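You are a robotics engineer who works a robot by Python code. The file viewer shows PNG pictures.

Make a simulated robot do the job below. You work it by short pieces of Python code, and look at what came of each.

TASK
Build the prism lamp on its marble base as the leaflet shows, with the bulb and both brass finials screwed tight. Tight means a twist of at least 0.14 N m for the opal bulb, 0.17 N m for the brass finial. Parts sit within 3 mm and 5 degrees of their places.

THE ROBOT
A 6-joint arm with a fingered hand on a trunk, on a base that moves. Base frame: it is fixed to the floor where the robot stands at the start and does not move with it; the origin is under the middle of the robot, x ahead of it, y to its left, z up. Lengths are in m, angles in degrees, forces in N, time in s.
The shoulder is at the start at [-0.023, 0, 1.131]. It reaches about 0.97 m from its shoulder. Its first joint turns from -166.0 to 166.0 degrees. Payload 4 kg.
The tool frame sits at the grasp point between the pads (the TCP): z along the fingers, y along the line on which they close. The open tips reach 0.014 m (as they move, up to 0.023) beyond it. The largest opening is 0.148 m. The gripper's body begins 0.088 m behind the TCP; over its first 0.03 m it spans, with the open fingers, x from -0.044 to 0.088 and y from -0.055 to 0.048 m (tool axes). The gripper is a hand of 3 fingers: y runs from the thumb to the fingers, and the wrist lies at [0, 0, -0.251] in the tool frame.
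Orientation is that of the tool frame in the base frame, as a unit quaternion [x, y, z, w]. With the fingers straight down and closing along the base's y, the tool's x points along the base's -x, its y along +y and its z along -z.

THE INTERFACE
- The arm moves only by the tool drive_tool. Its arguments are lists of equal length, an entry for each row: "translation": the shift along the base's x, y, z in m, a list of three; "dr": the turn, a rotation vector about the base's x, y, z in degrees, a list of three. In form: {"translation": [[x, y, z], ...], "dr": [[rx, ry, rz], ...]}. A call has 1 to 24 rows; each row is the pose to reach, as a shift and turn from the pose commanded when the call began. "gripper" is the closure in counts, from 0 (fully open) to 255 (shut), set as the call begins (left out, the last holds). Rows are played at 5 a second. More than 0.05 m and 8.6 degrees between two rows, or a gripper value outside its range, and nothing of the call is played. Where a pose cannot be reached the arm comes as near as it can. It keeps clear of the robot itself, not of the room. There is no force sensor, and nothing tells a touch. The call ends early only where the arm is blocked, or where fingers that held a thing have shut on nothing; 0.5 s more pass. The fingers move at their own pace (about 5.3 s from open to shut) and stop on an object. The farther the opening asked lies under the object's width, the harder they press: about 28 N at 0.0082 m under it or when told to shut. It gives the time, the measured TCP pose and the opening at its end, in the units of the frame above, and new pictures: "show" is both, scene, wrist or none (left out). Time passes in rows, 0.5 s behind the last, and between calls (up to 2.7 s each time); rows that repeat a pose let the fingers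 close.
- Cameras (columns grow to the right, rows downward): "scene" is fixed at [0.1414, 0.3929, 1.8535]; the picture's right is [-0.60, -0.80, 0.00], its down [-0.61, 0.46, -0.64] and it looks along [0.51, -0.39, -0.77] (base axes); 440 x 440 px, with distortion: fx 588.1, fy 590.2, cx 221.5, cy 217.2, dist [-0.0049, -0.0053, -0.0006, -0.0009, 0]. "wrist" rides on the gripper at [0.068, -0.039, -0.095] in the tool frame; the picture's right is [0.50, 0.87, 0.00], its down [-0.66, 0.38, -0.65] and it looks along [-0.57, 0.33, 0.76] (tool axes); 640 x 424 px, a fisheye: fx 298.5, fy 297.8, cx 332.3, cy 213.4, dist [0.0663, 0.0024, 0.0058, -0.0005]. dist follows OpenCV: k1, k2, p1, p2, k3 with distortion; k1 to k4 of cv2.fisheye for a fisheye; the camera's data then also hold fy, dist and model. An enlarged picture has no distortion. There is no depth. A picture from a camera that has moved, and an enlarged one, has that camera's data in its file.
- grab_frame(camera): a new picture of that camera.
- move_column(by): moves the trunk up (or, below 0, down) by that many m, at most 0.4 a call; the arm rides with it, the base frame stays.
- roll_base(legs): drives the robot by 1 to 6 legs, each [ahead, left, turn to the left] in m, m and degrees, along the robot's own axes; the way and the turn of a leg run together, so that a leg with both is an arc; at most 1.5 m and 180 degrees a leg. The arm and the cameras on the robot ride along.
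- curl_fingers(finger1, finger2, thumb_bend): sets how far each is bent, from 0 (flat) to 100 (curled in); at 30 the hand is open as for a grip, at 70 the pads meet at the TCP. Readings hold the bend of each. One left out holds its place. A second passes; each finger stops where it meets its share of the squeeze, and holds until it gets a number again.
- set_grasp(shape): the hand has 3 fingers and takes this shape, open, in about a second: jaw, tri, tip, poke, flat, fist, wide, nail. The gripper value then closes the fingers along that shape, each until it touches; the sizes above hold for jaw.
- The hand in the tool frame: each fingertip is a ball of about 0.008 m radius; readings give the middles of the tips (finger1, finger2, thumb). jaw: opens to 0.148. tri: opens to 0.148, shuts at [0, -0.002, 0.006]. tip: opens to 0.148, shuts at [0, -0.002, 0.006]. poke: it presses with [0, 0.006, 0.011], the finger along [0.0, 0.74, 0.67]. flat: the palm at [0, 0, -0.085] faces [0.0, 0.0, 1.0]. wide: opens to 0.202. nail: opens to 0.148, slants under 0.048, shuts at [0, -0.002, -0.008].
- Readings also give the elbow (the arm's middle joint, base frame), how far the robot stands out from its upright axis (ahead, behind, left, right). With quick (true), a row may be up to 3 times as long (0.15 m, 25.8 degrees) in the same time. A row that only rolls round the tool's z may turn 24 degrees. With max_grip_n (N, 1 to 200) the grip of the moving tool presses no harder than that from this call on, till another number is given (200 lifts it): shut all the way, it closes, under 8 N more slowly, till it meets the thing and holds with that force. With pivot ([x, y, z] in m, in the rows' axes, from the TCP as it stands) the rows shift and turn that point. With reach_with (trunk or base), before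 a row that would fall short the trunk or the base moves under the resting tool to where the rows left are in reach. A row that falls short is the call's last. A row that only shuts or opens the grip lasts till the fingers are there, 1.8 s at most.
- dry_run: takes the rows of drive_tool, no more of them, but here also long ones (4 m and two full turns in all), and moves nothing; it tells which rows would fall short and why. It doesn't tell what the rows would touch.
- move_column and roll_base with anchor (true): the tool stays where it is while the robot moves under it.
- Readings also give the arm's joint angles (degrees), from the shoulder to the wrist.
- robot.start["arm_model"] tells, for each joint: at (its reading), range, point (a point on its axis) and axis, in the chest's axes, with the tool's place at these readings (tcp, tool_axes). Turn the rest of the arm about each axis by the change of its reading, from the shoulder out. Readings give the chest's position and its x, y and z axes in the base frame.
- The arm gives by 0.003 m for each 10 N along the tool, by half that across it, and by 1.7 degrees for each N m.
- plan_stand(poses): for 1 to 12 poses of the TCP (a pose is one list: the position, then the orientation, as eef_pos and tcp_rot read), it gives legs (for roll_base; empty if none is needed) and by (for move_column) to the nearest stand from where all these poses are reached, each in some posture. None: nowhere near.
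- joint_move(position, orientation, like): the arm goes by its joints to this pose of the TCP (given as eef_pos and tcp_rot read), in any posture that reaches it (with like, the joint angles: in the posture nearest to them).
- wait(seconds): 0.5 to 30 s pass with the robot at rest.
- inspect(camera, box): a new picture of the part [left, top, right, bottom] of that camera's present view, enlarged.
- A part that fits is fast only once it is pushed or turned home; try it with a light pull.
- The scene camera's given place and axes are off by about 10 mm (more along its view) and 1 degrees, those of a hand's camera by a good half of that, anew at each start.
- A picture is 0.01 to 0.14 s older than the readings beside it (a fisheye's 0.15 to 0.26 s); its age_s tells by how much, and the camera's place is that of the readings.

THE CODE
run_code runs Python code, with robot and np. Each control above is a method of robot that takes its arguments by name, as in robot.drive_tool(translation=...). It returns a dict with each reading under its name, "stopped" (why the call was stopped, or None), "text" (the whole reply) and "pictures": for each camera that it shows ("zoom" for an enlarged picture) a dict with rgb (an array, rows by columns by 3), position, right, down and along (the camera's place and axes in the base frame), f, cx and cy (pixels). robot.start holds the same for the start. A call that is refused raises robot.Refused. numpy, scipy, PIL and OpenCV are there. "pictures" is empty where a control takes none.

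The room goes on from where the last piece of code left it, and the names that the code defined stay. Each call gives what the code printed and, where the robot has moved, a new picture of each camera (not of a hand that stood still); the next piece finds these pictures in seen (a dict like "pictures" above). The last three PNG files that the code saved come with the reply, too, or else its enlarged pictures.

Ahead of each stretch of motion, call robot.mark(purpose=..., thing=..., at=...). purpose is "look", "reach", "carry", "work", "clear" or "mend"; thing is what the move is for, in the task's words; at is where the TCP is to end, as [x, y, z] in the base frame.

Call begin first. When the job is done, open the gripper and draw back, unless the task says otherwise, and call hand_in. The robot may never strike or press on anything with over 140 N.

Request:
begin()

```text
The code runs in /workdir/runs/start0.
t: 0.0
eef_pos: [0.4313, -0.1672, 1.0866]
tcp_rot: [0.0, 1.0, 0.0, -0.001]
width: 0.1482
shape: jaw
bend: [30.0, 30.0, 30.0]
fingertips: [[0.071, 0.0411, 0.006], [-0.0701, 0.0414, 0.0066], [0.0003, -0.082, 0.0059]]
joint angles: [21.5, 13.0, 0.0, 99.1, 3.1, 61.1, -112.8]
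elbow: [0.1375, -0.0444, 1.469]
trunk travel left (down, up): [-0.28, 0.037]
robot x, y, heading: [0.0002, 0.0012, -0.2]
stands out: [0.513, 0.274, 0.35, 0.26]
chest position: [-0.0527, 0.0, 1.1347]
chest axes: [[0.9919, 0.0, -0.1266], [0.0, 1.0, 0.0], [0.1266, 0.0, 0.9919]]
at 0 s; pictures: scene, wrist
```

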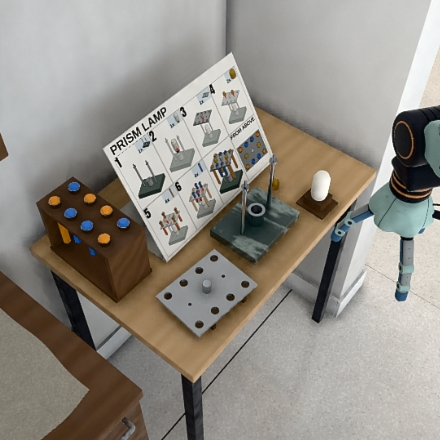

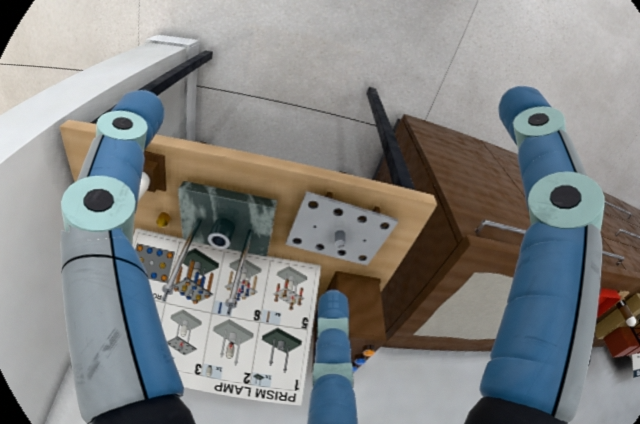

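```python
from PIL import Image
import cv2
print(robot.start.keys())
print(robot.start['arm_model'])
for k,v in robot.start['pictures'].items():
    print(k,{a:b for a,b in v.items() if a!='rgb'})
def zoom(cam,box,name):
    r=robot.inspect(camera=cam,box=box)
    p=r['pictures']['zoom']
    Image.fromarray(p['rgb']).save(name)
    return p
z=zoom('scene',[95,45,275,265],'z1.png'); print(z['rgb'].shape,{a:b for a,b in z.items() if a!='rgb'})
z2=zoom('scene',[100,110,200,210],'z2.png')
z3=zoom('scene',[170,55,270,155],'z3.png')
```

```text
dict_keys(['stopped', 'text', 't', 'eef_pos', 'tcp_rot', 'width', 'shape', 'bend', 'fingertips', 'joint angles', 'elbow', 'trunk travel left (down, up)', 'robot x, y, heading', 'stands out', 'chest position', 'chest axes', 'pictures', 'arm_model'])
{'at': [21.53, 12.98, 0.0, 99.14, 3.05, 61.13, -112.84], 'range': [[-164.0, 164.0], [-84.0, 118.0], [0.0, 0.0], [2.0, 147.0], [-164.0, 164.0], [-115.0, 115.0], [-172.0, 172.0]], 'point': [[0.03, 0.0, -0.1675], [0.03, 0.0, 0.0], [0.0535, -0.0093, 0.1095], [0.1427, -0.0444, 0.3563], [0.2513, -0.0873, 0.3499], [0.4538, -0.1672, 0.2614], [0.4627, -0.1672, 0.192]], 'axis': [[0.0, 0.0, -1.0], [0.367, 0.9302, 0.0], [0.0, 0.0, 0.0], [0.367, 0.9302, 0.0], [0.8618, -0.34, -0.3764], [0.3851, 0.9216, 0.0493], [0.1271, 0.0, -0.9919]], 'slides': [False, False, False, False, False, False, False], 'tcp': [0.4857, -0.1672, 0.0128], 'tool_axes': [[-0.9919, 0.0, -0.1271], [0.0, 1.0, 0.0], [0.1271, 0.0, -0.9919]]}
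scene {'position': array([0.1414, 0.3929, 1.8535]), 'right': array([-0.6027, -0.798 ,  0.    ]), 'down': array([-0.612 ,  0.4622, -0.6418]), 'along': array([ 0.5121, -0.3868, -0.7669]), 'f': 588.1, 'cx': 221.5, 'cy': 217.2, 'fy': 590.2, 'dist': array([-0.0049, -0.0053, -0.0006, -0.0009,  0.    ]), 'model': 'radial', 'age_s': 0.043}
wrist {'position': array([ 0.3622, -0.2067,  1.1795]), 'right': array([-5.019e-01,  8.649e-01, -2.000e-04]), 'down': array([0.6541, 0.3797, 0.6542]), 'along': array([ 0.5659,  0.3282, -0.7563]), 'f': 298.5, 'cx': 332.3, 'cy': 213.4, 'fy': 297.8, 'dist': array([ 0.0663,  0.0024,  0.0058, -0.0005]), 'model': 'fisheye', 'age_s': 0.217}
(440, 440, 3) {'position': array([0.1414, 0.3929, 1.8535]), 'right': array([-0.6027, -0.798 ,  0.    ]), 'down': array([-0.612 ,  0.4622, -0.6418]), 'along': array([ 0.5121, -0.3868, -0.7669]), 'f': 1180.4, 'cx': 293.1, 'cy': 344.2, 'age_s': 0.043}
at 0 s; pictures: z1.png, z2.png, z3.png
```

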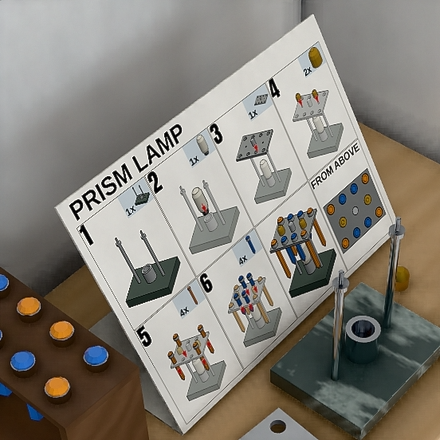

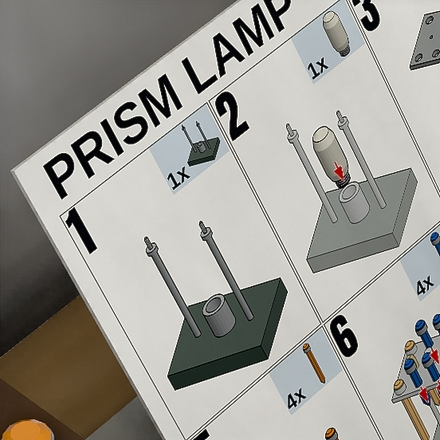

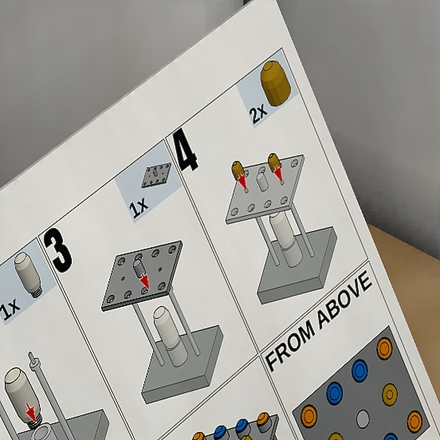

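```python
def zoom(cam,box,name,s=2):
    r=robot.inspect(camera=cam,box=box)
    p=r['pictures']['zoom']
    im=Image.fromarray(p['rgb']); im=im.resize((im.width*s,im.height*s),Image.LANCZOS); im.save(name)
    return p
z=zoom('scene',[140,175,220,255],'z1.png')
z2=zoom('scene',[180,135,254,209],'z2.png')
z3=zoom('scene',[210,110,284,184],'z3.png')
```

```text
at 0 s; pictures: z1.png, z2.png, z3.png
```

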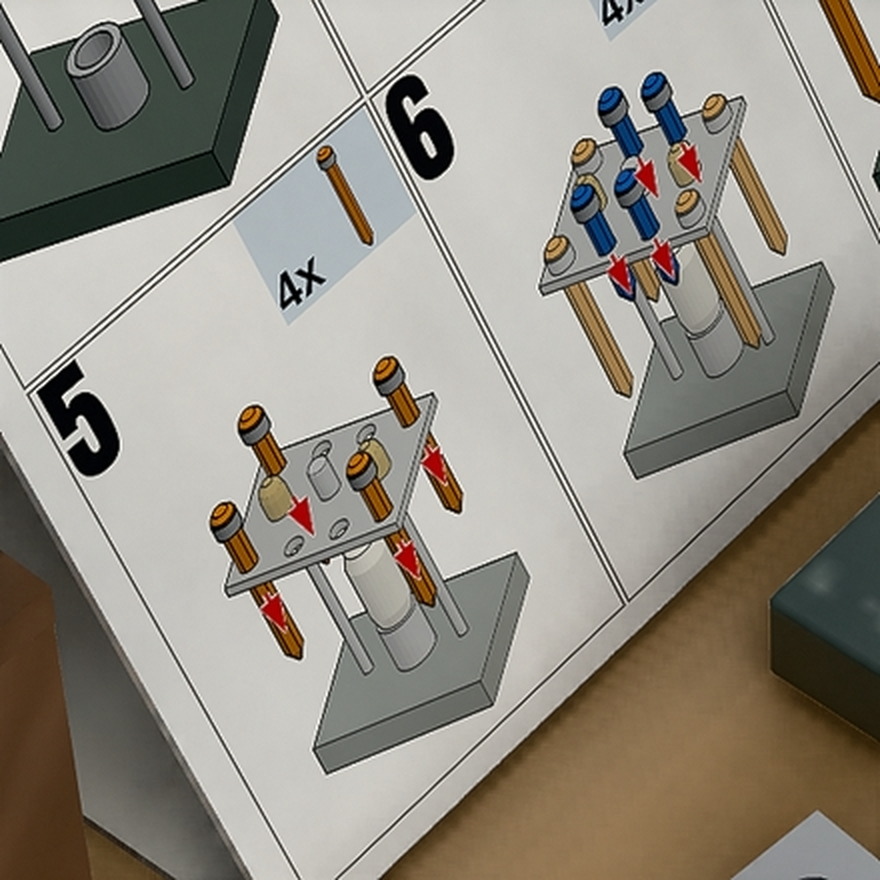

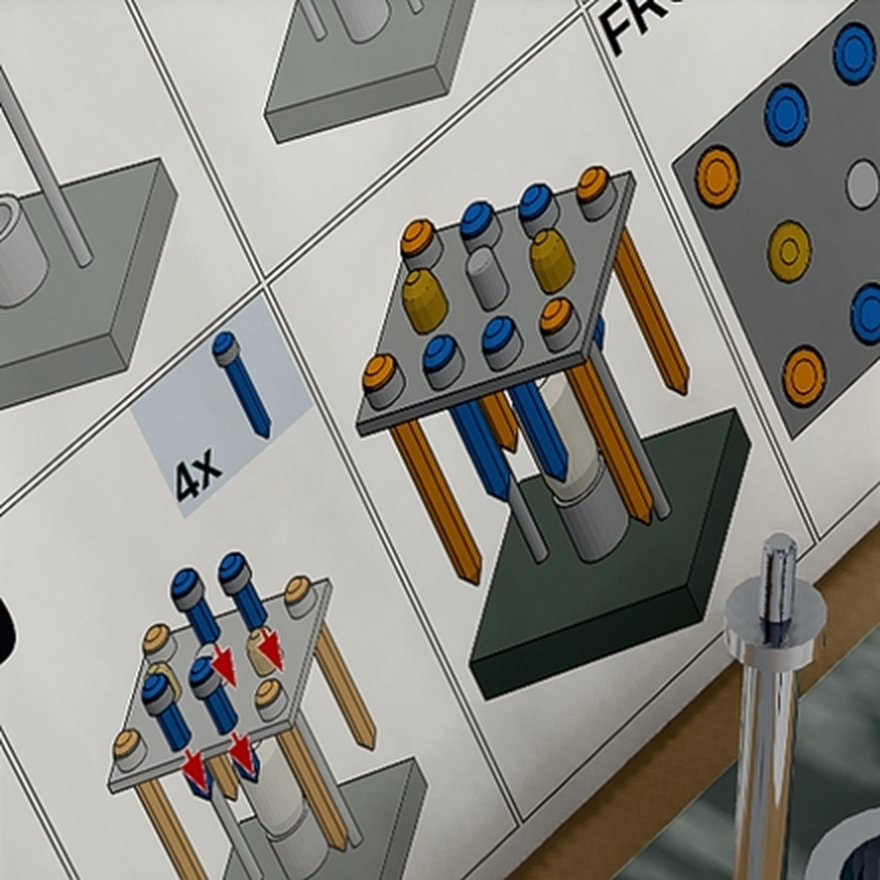

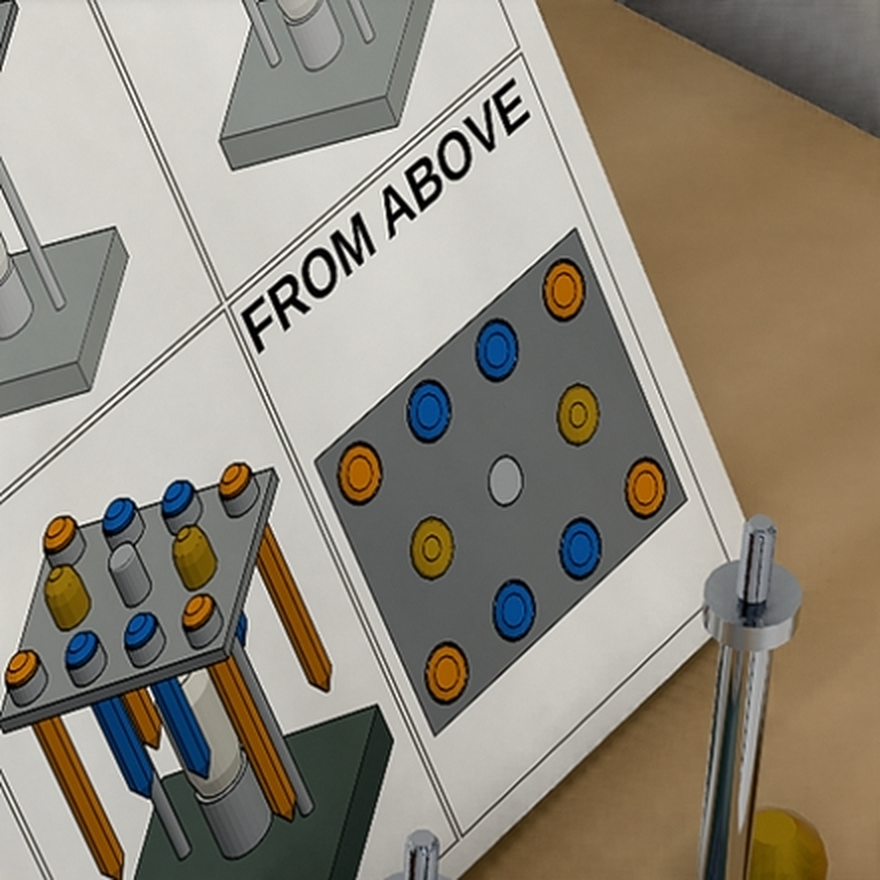

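```python
zb=zoom('scene',[200,145,320,265],'z1.png')
zp=zoom('scene',[150,240,260,350],'z2.png')
zr=zoom('scene',[25,170,160,305],'z3.png')
```

```text
at 0 s; pictures: z1.png, z2.png, z3.png
```

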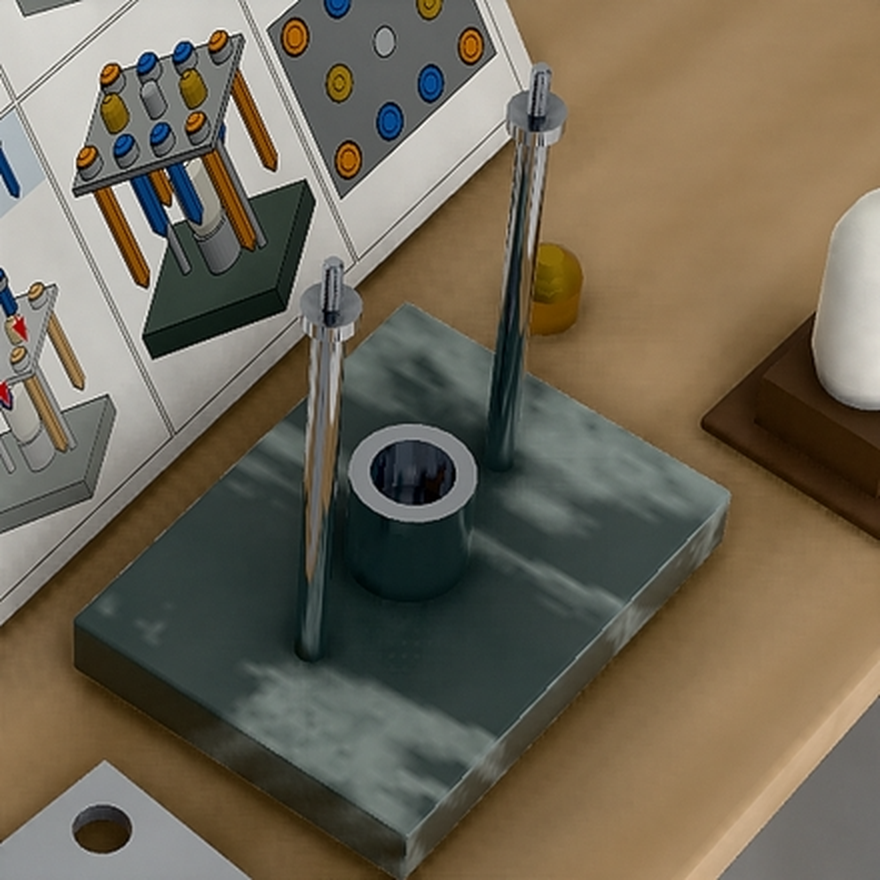

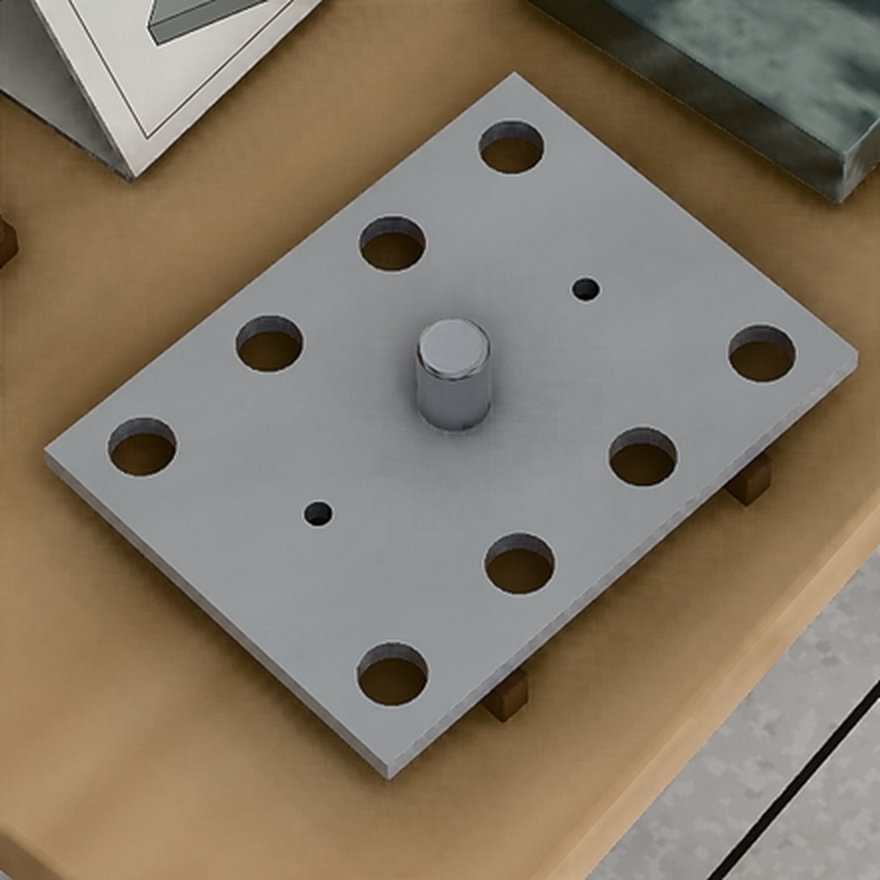

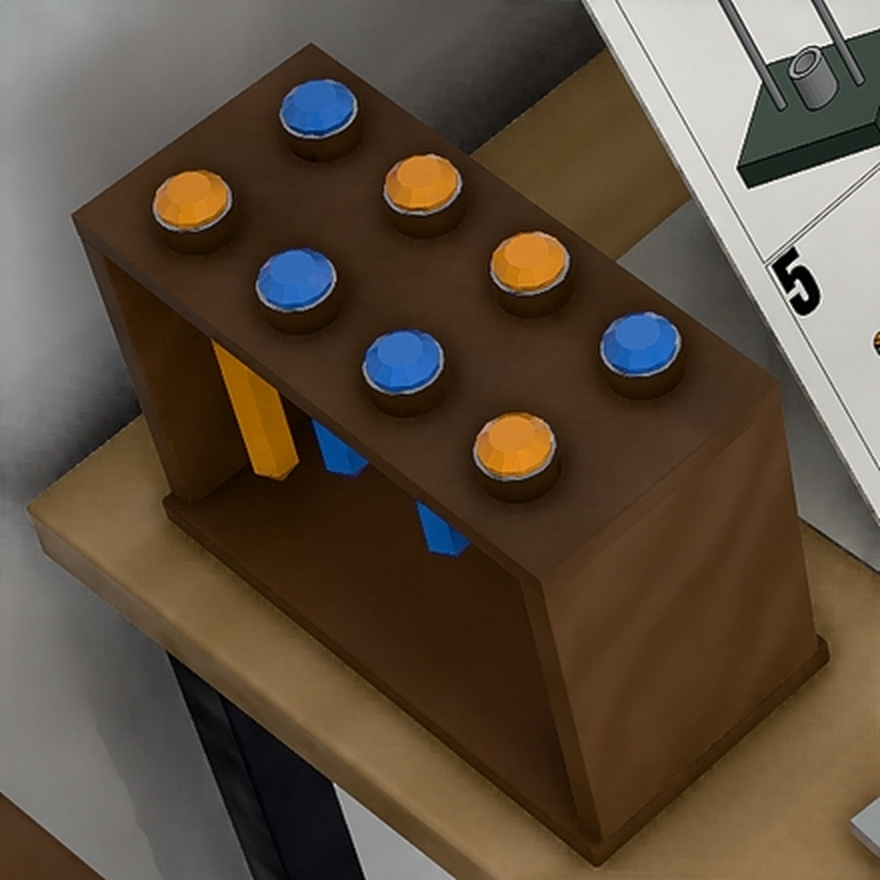

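```python
zbu=zoom('scene',[280,155,354,229],'z1.png')
zw1=zoom('wrist',[130,140,300,320],'z2.png')
zw2=zoom('wrist',[270,170,410,290],'z3.png')
```

```text
at 0 s; pictures: z1.png, z2.png, z3.png
```

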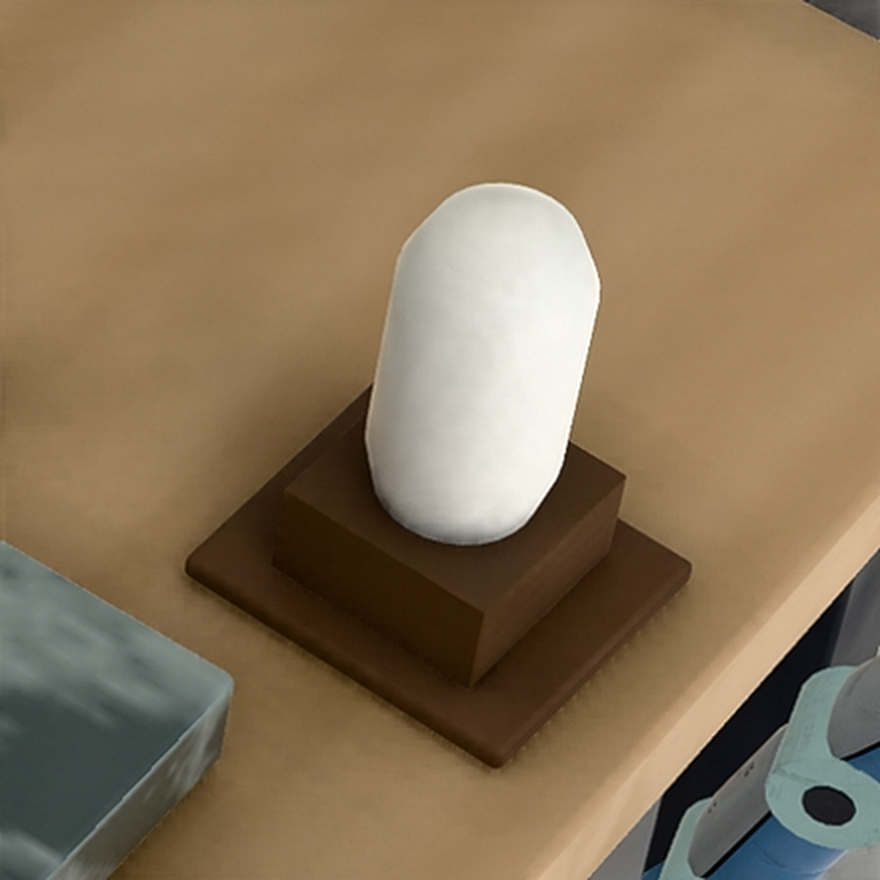

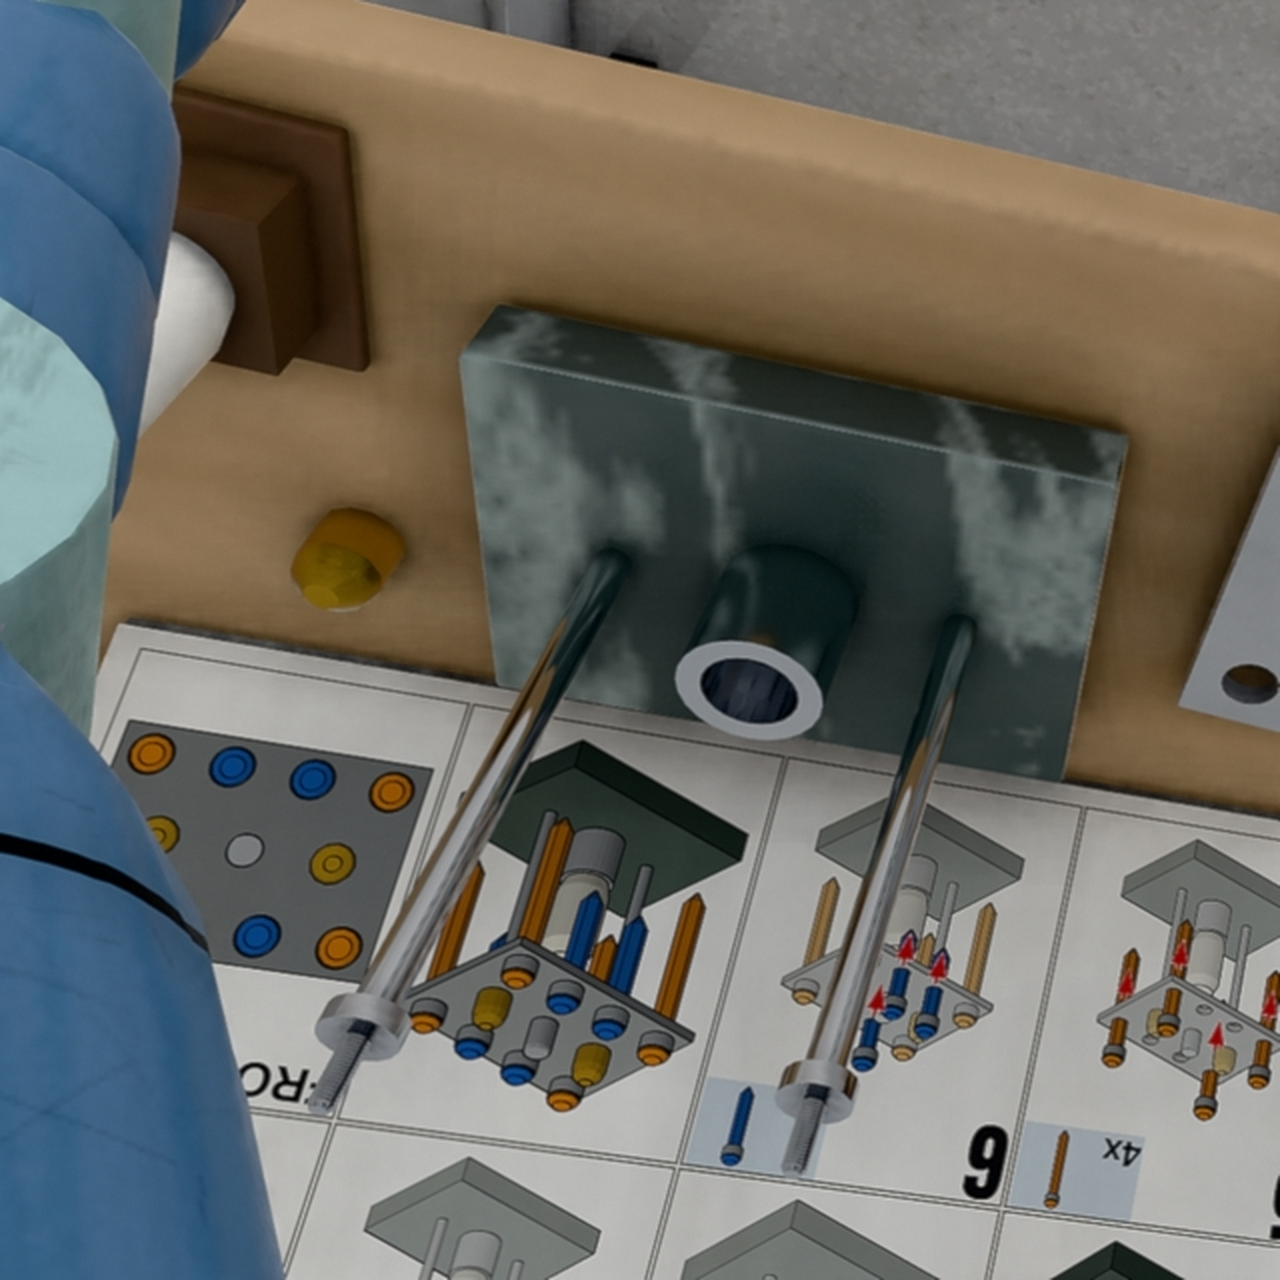

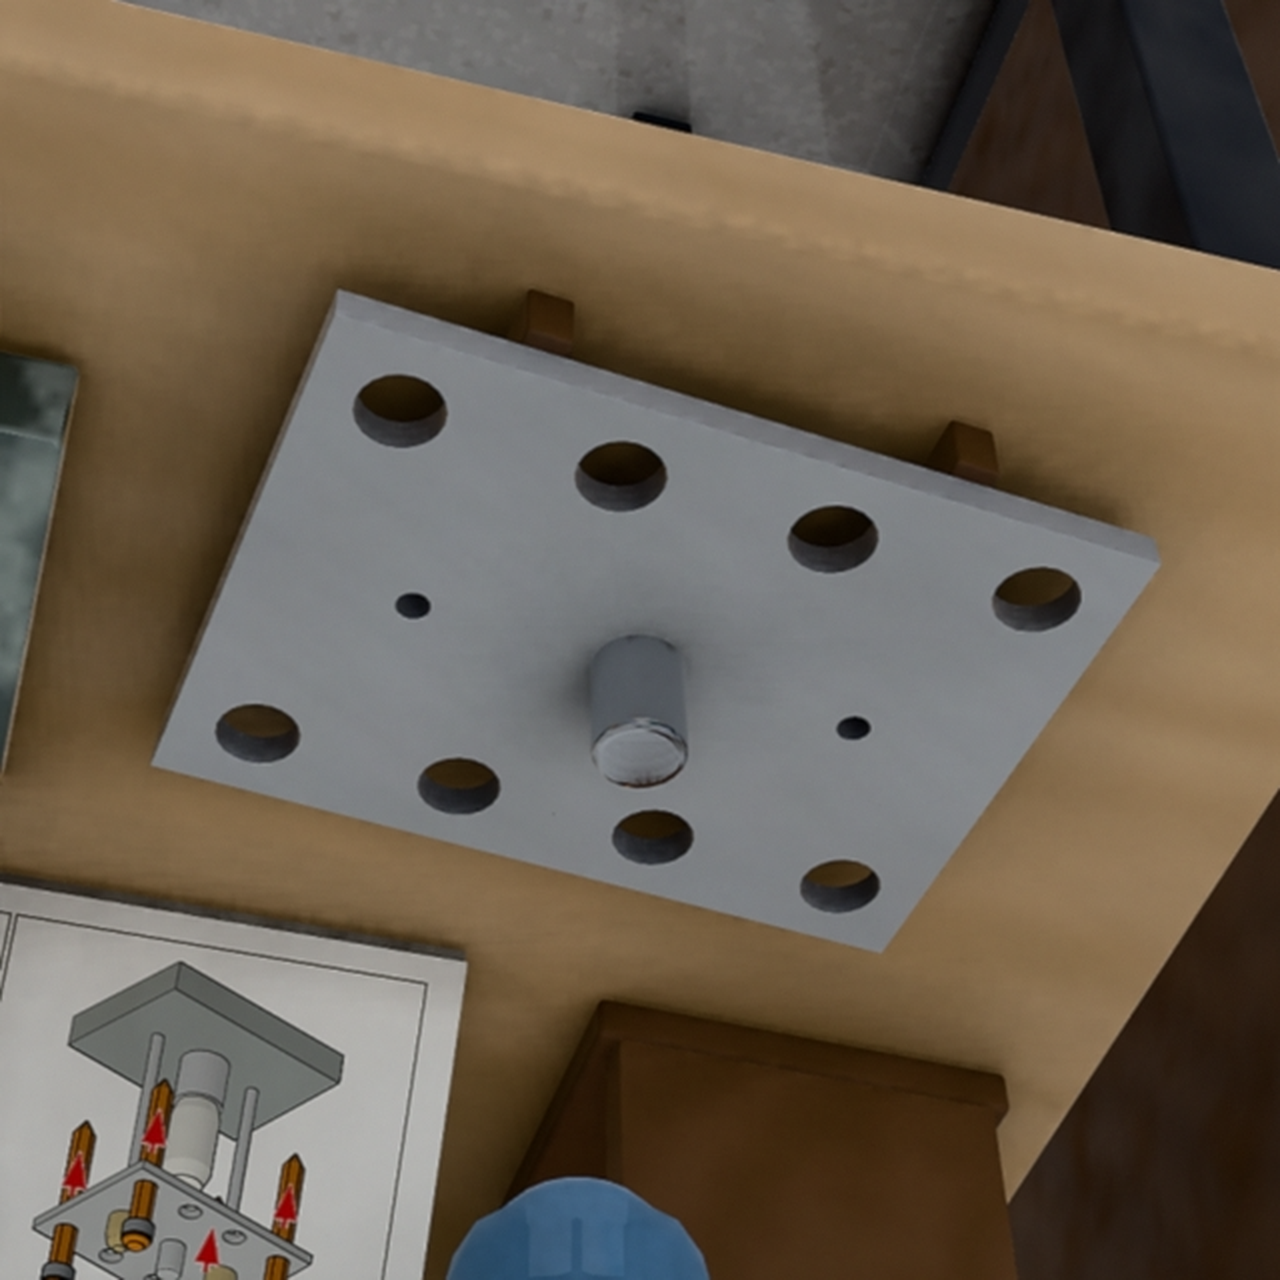

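```python
for p in (zw1,zw2): print({a:b for a,b in p.items() if a!='rgb'},p['rgb'].shape)
def ray(p,u,v,s=1):
    if s!=1: u=(u+0.5)/s-0.5; v=(v+0.5)/s-0.5
    fx=p['f']; fy=p.get('fy',fx)
    K=np.array([[fx,0,p['cx']],[0,fy,p['cy']],[0,0,1.]])
    pt=np.array([[[u,v]]],float)
    if p.get('model')=='fisheye': x,y=cv2.fisheye.undistortPoints(pt,K,np.array(p['dist']))[0,0]
    elif p.get('model')=='radial': x,y=cv2.undistortPoints(pt,K,np.array(p['dist']))[0,0]
    else: x,y=(u-p['cx'])/fx,(v-p['cy'])/fy
    d=x*np.array(p['right'])+y*np.array(p['down'])+np.array(p['along'])
    return np.array(p['position'],float),d/np.linalg.norm(d)
def tri(*rays):
    A=np.zeros((3,3));b=np.zeros(3)
    for o,d in rays:
        M=np.eye(3)-np.outer(d,d);A+=M;b+=M@o
    X=np.linalg.solve(A,b)
    return X,[np.linalg.norm(np.cross(X-o,d)) for o,d in rays]
def onz(r,z):
    o,d=r; return o+d*(z-o[2])/d[2]
np.set_printoptions(precision=4,suppress=True,linewidth=160)
pts={'studR':((540,68),(320,1104)),'studL':((333,262),(795,1166)),'sock':((413,472),(749,690)),
'baseFR':((730,492),(462,356)),'baseFL':((407,838),(1118,485)),'baseFLb':((404,878),(1127,435)),'fin':((553,256),(325,592))}
for k,(a,b) in pts.items(): print(k,*tri(ray(zb,*a,2),ray(zw1,*b,2)))
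pts2={'hR':((585,289),(413,605)),'hL':((318,513),(853,727)),'knob':((453,346),(639,755)),'c1':((514,71),(152,765)),'c2':((44,452),(881,952)),'c3':((389,765),(1160,562)),'c4':((858,352),(335,315))}
for k,(a,b) in pts2.items(): print(k,*tri(ray(zp,*a,2),ray(zw2,*b,2)))
z=zoom('scene',[230,90,390,250],'z1.png')
z=zoom('scene',[70,140,190,280],'z2.png')
z=zoom('wrist',[50,100,200,260],'z3.png',1)
```

```text
{'position': array([ 0.3622, -0.2067,  1.1795]), 'right': array([-5.019e-01,  8.649e-01, -2.000e-04]), 'down': array([0.6541, 0.3797, 0.6542]), 'along': array([ 0.5659,  0.3282, -0.7563]), 'f': 899.3, 'cx': 730.6, 'cy': 257.4, 'age_s': 0.217} (640, 640, 3)
{'position': array([ 0.3622, -0.2067,  1.1795]), 'right': array([-5.019e-01,  8.649e-01, -2.000e-04]), 'down': array([0.6541, 0.3797, 0.6542]), 'along': array([ 0.5659,  0.3282, -0.7563]), 'f': 1320.3, 'cx': 283.6, 'cy': 242.2, 'age_s': 0.217} (640, 640, 3)
studR [ 0.8059 -0.2483  0.964 ] [np.float64(0.004135332962553377), np.float64(0.004135332962553341)]
studL [ 0.7785 -0.149   0.9654] [np.float64(0.005193839921622445), np.float64(0.005193839921622401)]
sock [ 0.792  -0.1981  0.8266] [np.float64(0.005766001289911334), np.float64(0.005766001289911329)]
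baseFR [ 0.7517 -0.3008  0.7829] [np.float64(0.005173191317595344), np.float64(0.005173191317595302)]
baseFL [ 0.7036 -0.128   0.7865] [np.float64(0.006481976461574524), np.float64(0.006481976461574733)]
baseFLb [ 0.7039 -0.1287  0.764 ] [np.float64(0.006869718658637006), np.float64(0.006869718658637132)]
fin [ 0.8667 -0.3219  0.7827] [np.float64(0.00637919414213268), np.float64(0.006379194142132732)]
hR [ 0.7136 -0.0458  0.7814] [np.float64(0.007130470671792416), np.float64(0.007130470671792329)]
hL [0.6974 0.0538 0.7832] [np.float64(0.007937574623481648), np.float64(0.007937574623481772)]
knob [0.7056 0.0039 0.8077] [np.float64(0.007415931420340086), np.float64(0.007415931420340408)]
c1 [ 0.785  -0.0736  0.782 ] [np.float64(0.007124978911454906), np.float64(0.007124978911454792)]
c2 [0.7564 0.1016 0.7842] [np.float64(0.007817245371701101), np.float64(0.007817245371700822)]
c3 [0.6255 0.0812 0.7834] [np.float64(0.0080926935960373), np.float64(0.008092693596037504)]
c4 [ 0.6538 -0.0936  0.7803] [np.float64(0.006438084325762849), np.float64(0.0064380843257630365)]
at 0 s; pictures: z1.png, z2.png, z3.png
```

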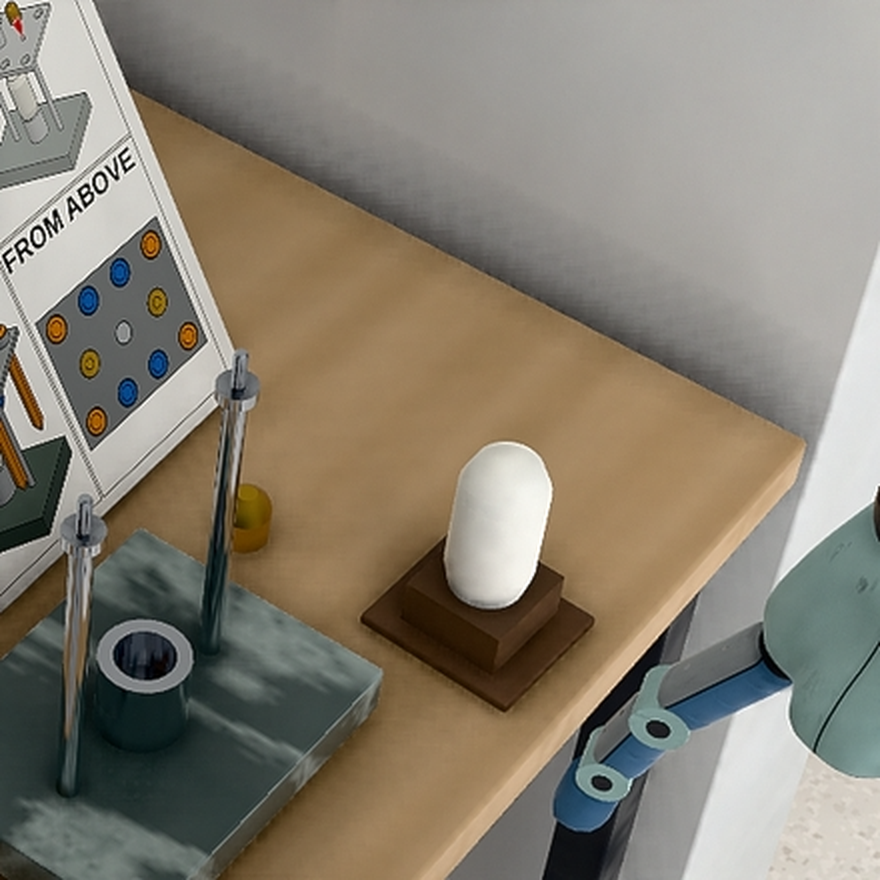

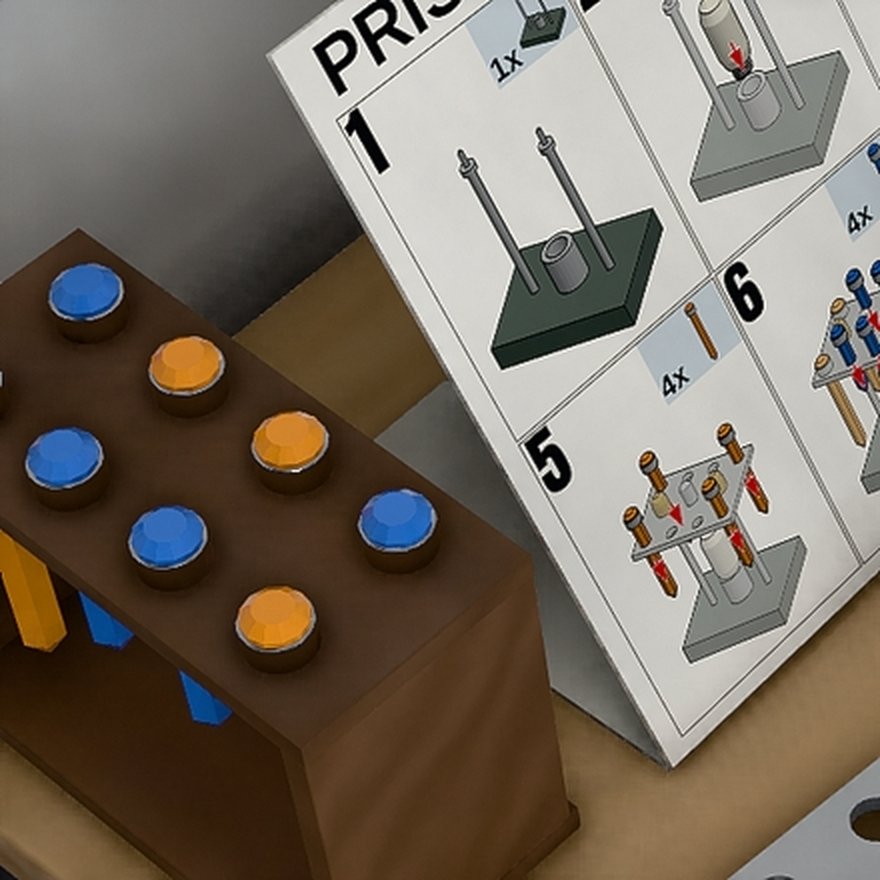

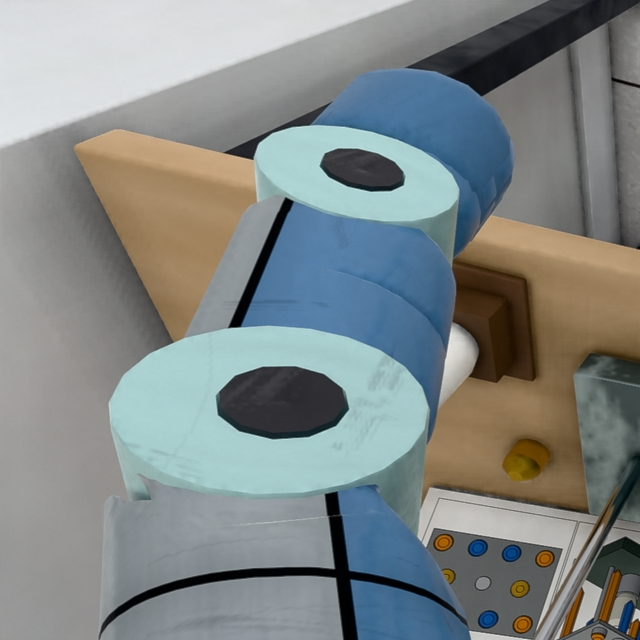

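```python
S0=robot.start['pictures']['scene'];W0=robot.start['pictures']['wrist']
for n,uv in {'tFL':(191,377),'tFR':(376,170),'tBL':(30,248)}.items(): print(n,onz(ray(S0,*uv),0.76))
print('tFL',tri(ray(S0,191,377),ray(W0,436,197)))
print('tFR',tri(ray(S0,376,170),ray(W0,61,124)))
for n,uv in {'wallcorner':(340,322),'wallc2':(365,298),'legFR':(317,321),'cabfloor':(150,438)}.items(): print(n,onz(ray(S0,*uv),0.0))
for n,uv in {'wallcorner':(198,40),'wallc2':(152,37),'legFR':(210,52),'legFL':(371,88),'cabfloor':(405,116)}.items(): print(n,onz(ray(W0,*uv),0.0))
print('cab top corner',tri(ray(S0,143,390),ray(W0,470,243)))
print('leaflet TL',tri(ray(S0,103,148),ray(W0,302,405)),'BL',tri(ray(S0,167,262),ray(W0,321,265)))
print('leaflet BR',onz(ray(S0,274,160),0.76), 'TR',onz(ray(S0,232,52),1.0))
# rack
print('rack base',[onz(ray(zr,*uv,2),0.76) for uv in [(597,868),(830,660),(165,517)]])
for zt in (0.90,0.92,0.94,0.96):
    print(zt,[onz(ray(zr,*uv,2),zt)[:2] for uv in [(541,581),(779,380),(72,215),(311,42)]])
print('bulb stand',[onz(ray(zbu,*uv,2),0.765) for uv in [(186,565),(499,760),(692,566)]])
z=zoom('scene',[0,220,220,440],'z1.png')
z=zoom('scene',[300,80,440,310],'z2.png')
z=zoom('wrist',[280,250,440,410],'z3.png',1)
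```

```text
tFL [0.5802 0.137  0.76  ]
tFR [ 0.7566 -0.5754  0.76  ]
tBL [1.0654 0.2524 0.76  ]
tFL (array([0.5697, 0.1353, 0.7449]), [np.float64(0.015355845057114011), np.float64(0.01535584505711407)])
tFR (array([ 0.7768, -0.6043,  0.7203]), [np.float64(0.004700997871688262), np.float64(0.004700997871688249)])
wallcorner [ 0.7341 -0.5867  0.    ]
wallc2 [ 0.7505 -0.7311  0.    ]
legFR [ 0.7868 -0.5238  0.    ]
cabfloor [0.7966 0.1783 0.    ]
wallcorner [ 0.7394 -0.5856  0.    ]
wallc2 [ 0.8025 -0.7769  0.    ]
legFR [ 0.7644 -0.523   0.    ]
legFL [0.5951 0.1063 0.    ]
cabfloor [0.6197 0.2971 0.    ]
cab top corner (array([0.5873, 0.2345, 0.7999]), [np.float64(0.009140542664540632), np.float64(0.009140542664540738)])
leaflet TL (array([0.9711, 0.0666, 1.0303]), [np.float64(0.008393574808114597), np.float64(0.008393574808114647)]) BL (array([0.8278, 0.0271, 0.7639]), [np.float64(0.009375395278939321), np.float64(0.009375395278939512)])
leaflet BR [ 0.9446 -0.3874  0.76  ] TR [ 1.1189 -0.3781  1.    ]
rack base [array([0.8151, 0.1682, 0.76  ]), array([0.839 , 0.0613, 0.76  ]), array([1.0336, 0.2166, 0.76  ])]
0.9 [array([0.8277, 0.1584]), array([0.8508, 0.058 ]), array([1.0514, 0.2072]), array([1.0748, 0.1066])]
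0.92 [array([0.8133, 0.1633]), array([0.836, 0.065]), array([1.0324, 0.2111]), array([1.0552, 0.1126])]
0.94 [array([0.7989, 0.1683]), array([0.8211, 0.072 ]), array([1.0133, 0.215 ]), array([1.0356, 0.1186])]
0.96 [array([0.7845, 0.1732]), array([0.8062, 0.0791]), array([0.9942, 0.2189]), array([1.0161, 0.1246])]
bulb stand [array([ 0.7954, -0.3302,  0.765 ]), array([ 0.7178, -0.3457,  0.765 ]), array([ 0.732 , -0.4138,  0.765 ])]
at 0 s; pictures: z1.png, z2.png, z3.png
```

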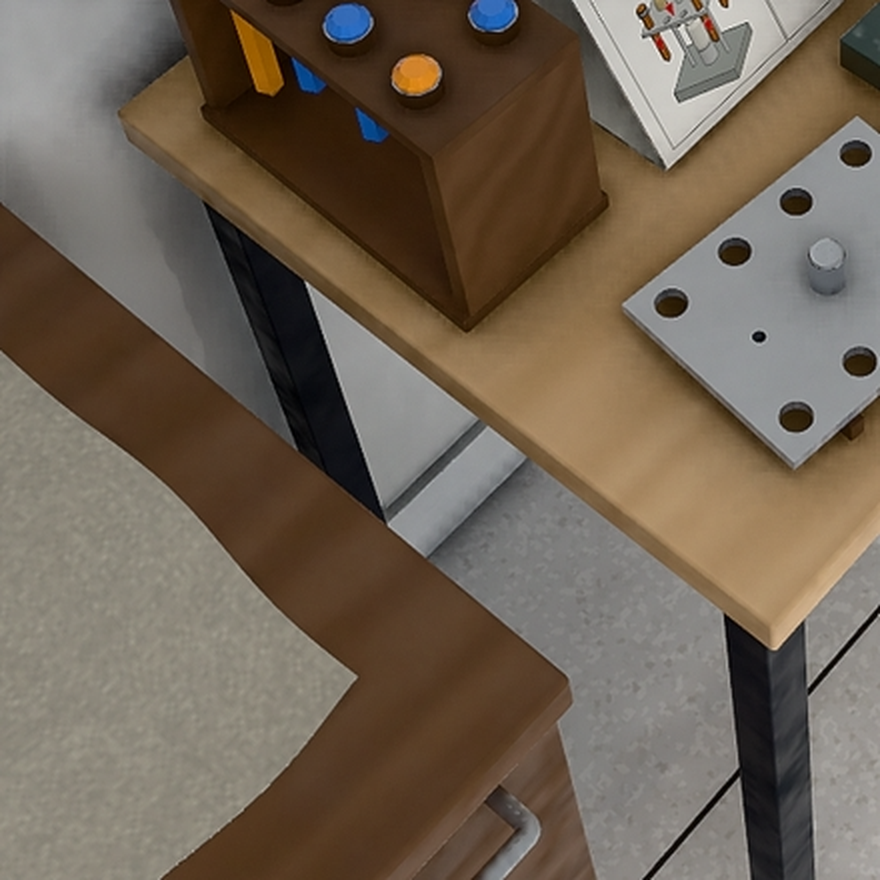

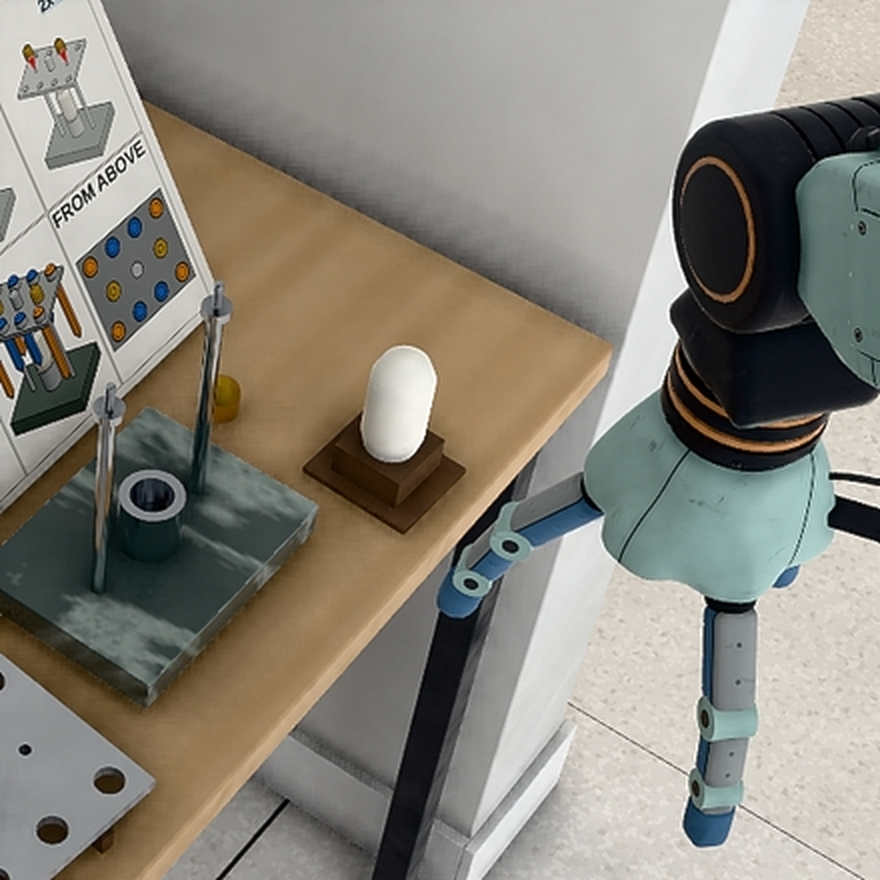

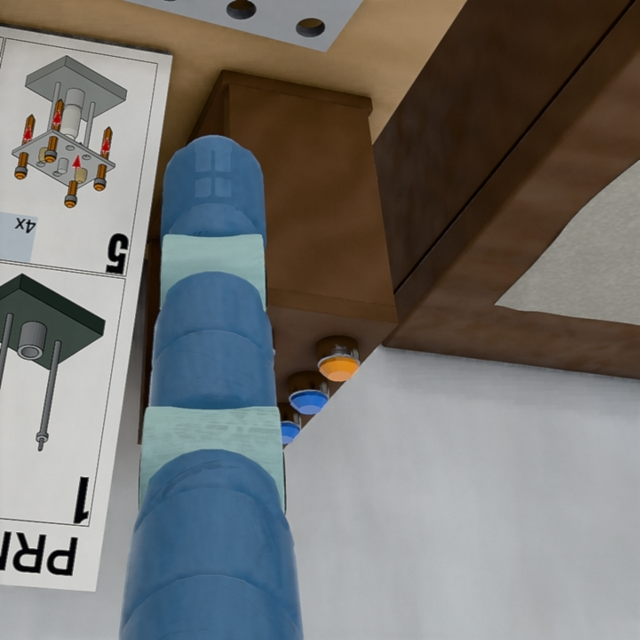

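```python
from scipy.spatial.transform import Rotation as Rot
print({k:v for k,v in robot.start.items() if k not in('pictures','arm_model','text')})
R0=Rot.from_quat([0,1,0,0])
def Rdown(yaw): return Rot.from_euler('z',yaw,degrees=True)*R0
def P(p,yaw=0): return list(map(float,p))+list(map(float,Rdown(yaw).as_quat()))
sets={'bulb':[P([0.765,-0.372,0.83]),P([0.765,-0.372,1.05]),P([0.792,-0.198,0.89]),P([0.792,-0.198,1.1])],
'fin':[P([0.867,-0.322,0.78]),P([0.82,-0.44,0.78]),P([0.705,0.004,0.8]),P([0.867,-0.322,1.05])],
'prism':[P([1.02,0.13,0.93]),P([1.01,0.185,0.93]),P([1.02,0.13,1.1]),P([1.01,0.185,1.1]),P([0.86,-0.255,1.13]),P([0.72,-0.14,1.13])]}
for k,v in sets.items():
    r=robot.plan_stand(poses=v); print(k,r['text'])
r=robot.dry_run(translation=[[0.33,-0.2,-0.25]],dr=[[0,0,0]]);print(r['text'])
r=robot.dry_run(translation=[[0.28,0.16,-0.25]],dr=[[0,0,0]]);print(r['text'])
r=robot.dry_run(translation=[[0.28,0.16,0.0]],dr=[[0,0,0]]);print(r['text'])
```

```text
{'stopped': None, 't': 0.0, 'eef_pos': [0.4313, -0.1672, 1.0866], 'tcp_rot': [0.0, 1.0, 0.0, -0.001], 'width': 0.1482, 'shape': 'jaw', 'bend': [30.0, 30.0, 30.0], 'fingertips': [[0.071, 0.0411, 0.006], [-0.0701, 0.0414, 0.0066], [0.0003, -0.082, 0.0059]], 'joint angles': [21.5, 13.0, 0.0, 99.1, 3.1, 61.1, -112.8], 'elbow': [0.1375, -0.0444, 1.469], 'trunk travel left (down, up)': [-0.28, 0.037], 'robot x, y, heading': [0.0002, 0.0012, -0.2], 'stands out': [0.513, 0.274, 0.35, 0.26], 'chest position': [-0.0527, 0.0, 1.1347], 'chest axes': [[0.9919, 0.0, -0.1266], [0.0, 1.0, 0.0], [0.1266, 0.0, 0.9919]]}
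bulb legs: [[0.3, -0.15, 0.0]]
by: 0.0
fin legs: [[0.375, -0.15, 0.0]]
by: 0.0
prism legs: [[0.525, -0.225, 0.0], [0.0, 0.0, -15.0]]
by: 0.0
would fall short: row 1 (row 1: the arm is stretched; short by 0.172 m and 0.0 degrees; no clear posture reaches the last pose from here; it does with the base 0.3 m ahead and 0.0 to the left; with reach_with the robot looks for a place from which the rows are in reach)
fingertips at the last pose, as now bent (base frame): [[0.69, -0.326, 0.83], [0.832, -0.326, 0.83], [0.761, -0.449, 0.83]]
would fall short: row 1 (row 1: the arm is stretched; short by 0.013 m and 0.0 degrees; no clear posture reaches the last pose from here; it does with the base 0.1 m ahead and 0.0 to the left; it does with the tool turned by [0.0, -15.0, 0.0] degrees about the base axes; with reach_with the robot looks for a place from which the rows are in reach)
fingertips at the last pose, as now bent (base frame): [[0.64, 0.034, 0.83], [0.782, 0.034, 0.83], [0.711, -0.089, 0.83]]
would fall short: row 1 (row 1: the arm is stretched; short by 0.046 m and 0.0 degrees; no clear posture reaches the last pose from here; it does with the base 0.1 m ahead and 0.0 to the left; it does with the tool turned by [0.0, -30.0, 0.0] degrees about the base axes; with reach_with the robot looks for a place from which the rows are in reach)
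fingertips at the last pose, as now bent (base frame): [[0.64, 0.034, 1.08], [0.782, 0.034, 1.08], [0.711, -0.089, 1.08]]
at 0 s; pictures: scene, wrist
```

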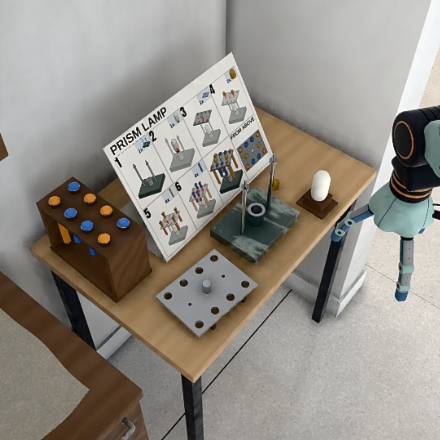

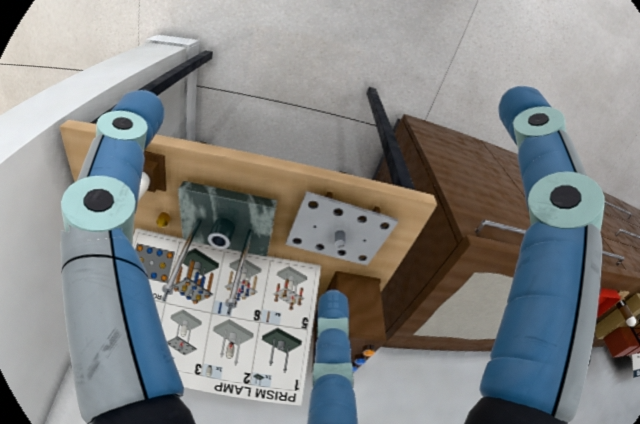

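```python
AM=robot.start['arm_model']
def fk_chest(q):
    R=np.eye(3);t=np.zeros(3)
    for a0,pt,ax,a in zip(AM['at'],AM['point'],AM['axis'],q):
        ax=np.array(ax)
        if np.linalg.norm(ax)<.5: continue
        Rj=Rot.from_rotvec(ax/np.linalg.norm(ax)*np.radians(a-a0)).as_matrix(); pt=np.array(pt)
        t=t+R@(pt-Rj@pt); R=R@Rj
    return R@np.array(AM['tcp'])+t, R@np.array(AM['tool_axes']).T
def fk(r):
    C=np.array(r['chest axes']).T; p,R=fk_chest(r['joint angles'])
    return np.array(r['chest position'])+C@p, Rot.from_matrix(C@R)
def ypr(R):
    v=(R*R0.inv()); z=v.apply([0,0,1]); x=v.apply([1,0,0])
    return np.round([np.degrees(np.arctan2(x[1],x[0])),np.degrees(z[0]),np.degrees(z[1])],2)
def rep(r):
    p,R=fk(r)
    print('t',r['t'],'stopped',r['stopped'],'pos',r['eef_pos'],'ypr',ypr(Rot.from_quat(r['tcp_rot'])),'fk',p,ypr(R),'w',r['width'],'\n  J',r['joint angles'],'bend',r['bend'],'tips',r['fingertips'])
rep(robot.start)
ST={0:robot.start}
robot.mark(purpose='reach',thing='opal bulb',at=[0.765,-0.372,1.087])
r=robot.roll_base(legs=[[0.335,-0.205,0]]); print(r['text']); rep(r); ST[1]=r
```

```text
t 0.0 stopped None pos [0.4313, -0.1672, 1.0866] ypr [0.   0.11 0.  ] fk [ 0.4312 -0.1669  1.086 ] [-0.03 -0.09 -0.03] w 0.1482 
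  J [21.5, 13.0, 0.0, 99.1, 3.1, 61.1, -112.8] bend [30.0, 30.0, 30.0] tips [[0.071, 0.0411, 0.006], [-0.0701, 0.0414, 0.0066], [0.0003, -0.082, 0.0059]]
t: 2.5
eef_pos: [0.7606, -0.369, 1.087]
tcp_rot: [0.002, 1.0, 0.001, 0.001]
width: 0.1482
shape: jaw
bend: [30.0, 30.0, 30.0]
fingertips: [[0.071, 0.0411, 0.006], [-0.0701, 0.0414, 0.0066], [0.0003, -0.082, 0.0059]]
joint angles: [21.5, 13.0, 0.0, 99.1, 3.1, 61.2, -112.8]
elbow: [0.464, -0.2458, 1.4696]
trunk travel left (down, up): [-0.28, 0.037]
robot x, y, heading: [0.3336, -0.2009, -0.4]
stands out: [0.513, 0.275, 0.351, 0.26]
chest position: [0.2785, -0.2005, 1.1335]
chest axes: [[0.992, -0.0032, -0.1258], [0.0031, 1.0, -0.0008], [0.1258, 0.0004, 0.9921]]
t 2.5 stopped None pos [0.7606, -0.369, 1.087] ypr [-0.23 -0.11 -0.11] fk [ 0.7615 -0.3688  1.0853] [-0.21 -0.05 -0.02] w 0.1482 
  J [21.5, 13.0, 0.0, 99.1, 3.1, 61.2, -112.8] bend [30.0, 30.0, 30.0] tips [[0.071, 0.0411, 0.006], [-0.0701, 0.0414, 0.0066], [0.0003, -0.082, 0.0059]]
at 3 s; pictures: scene, wrist
```

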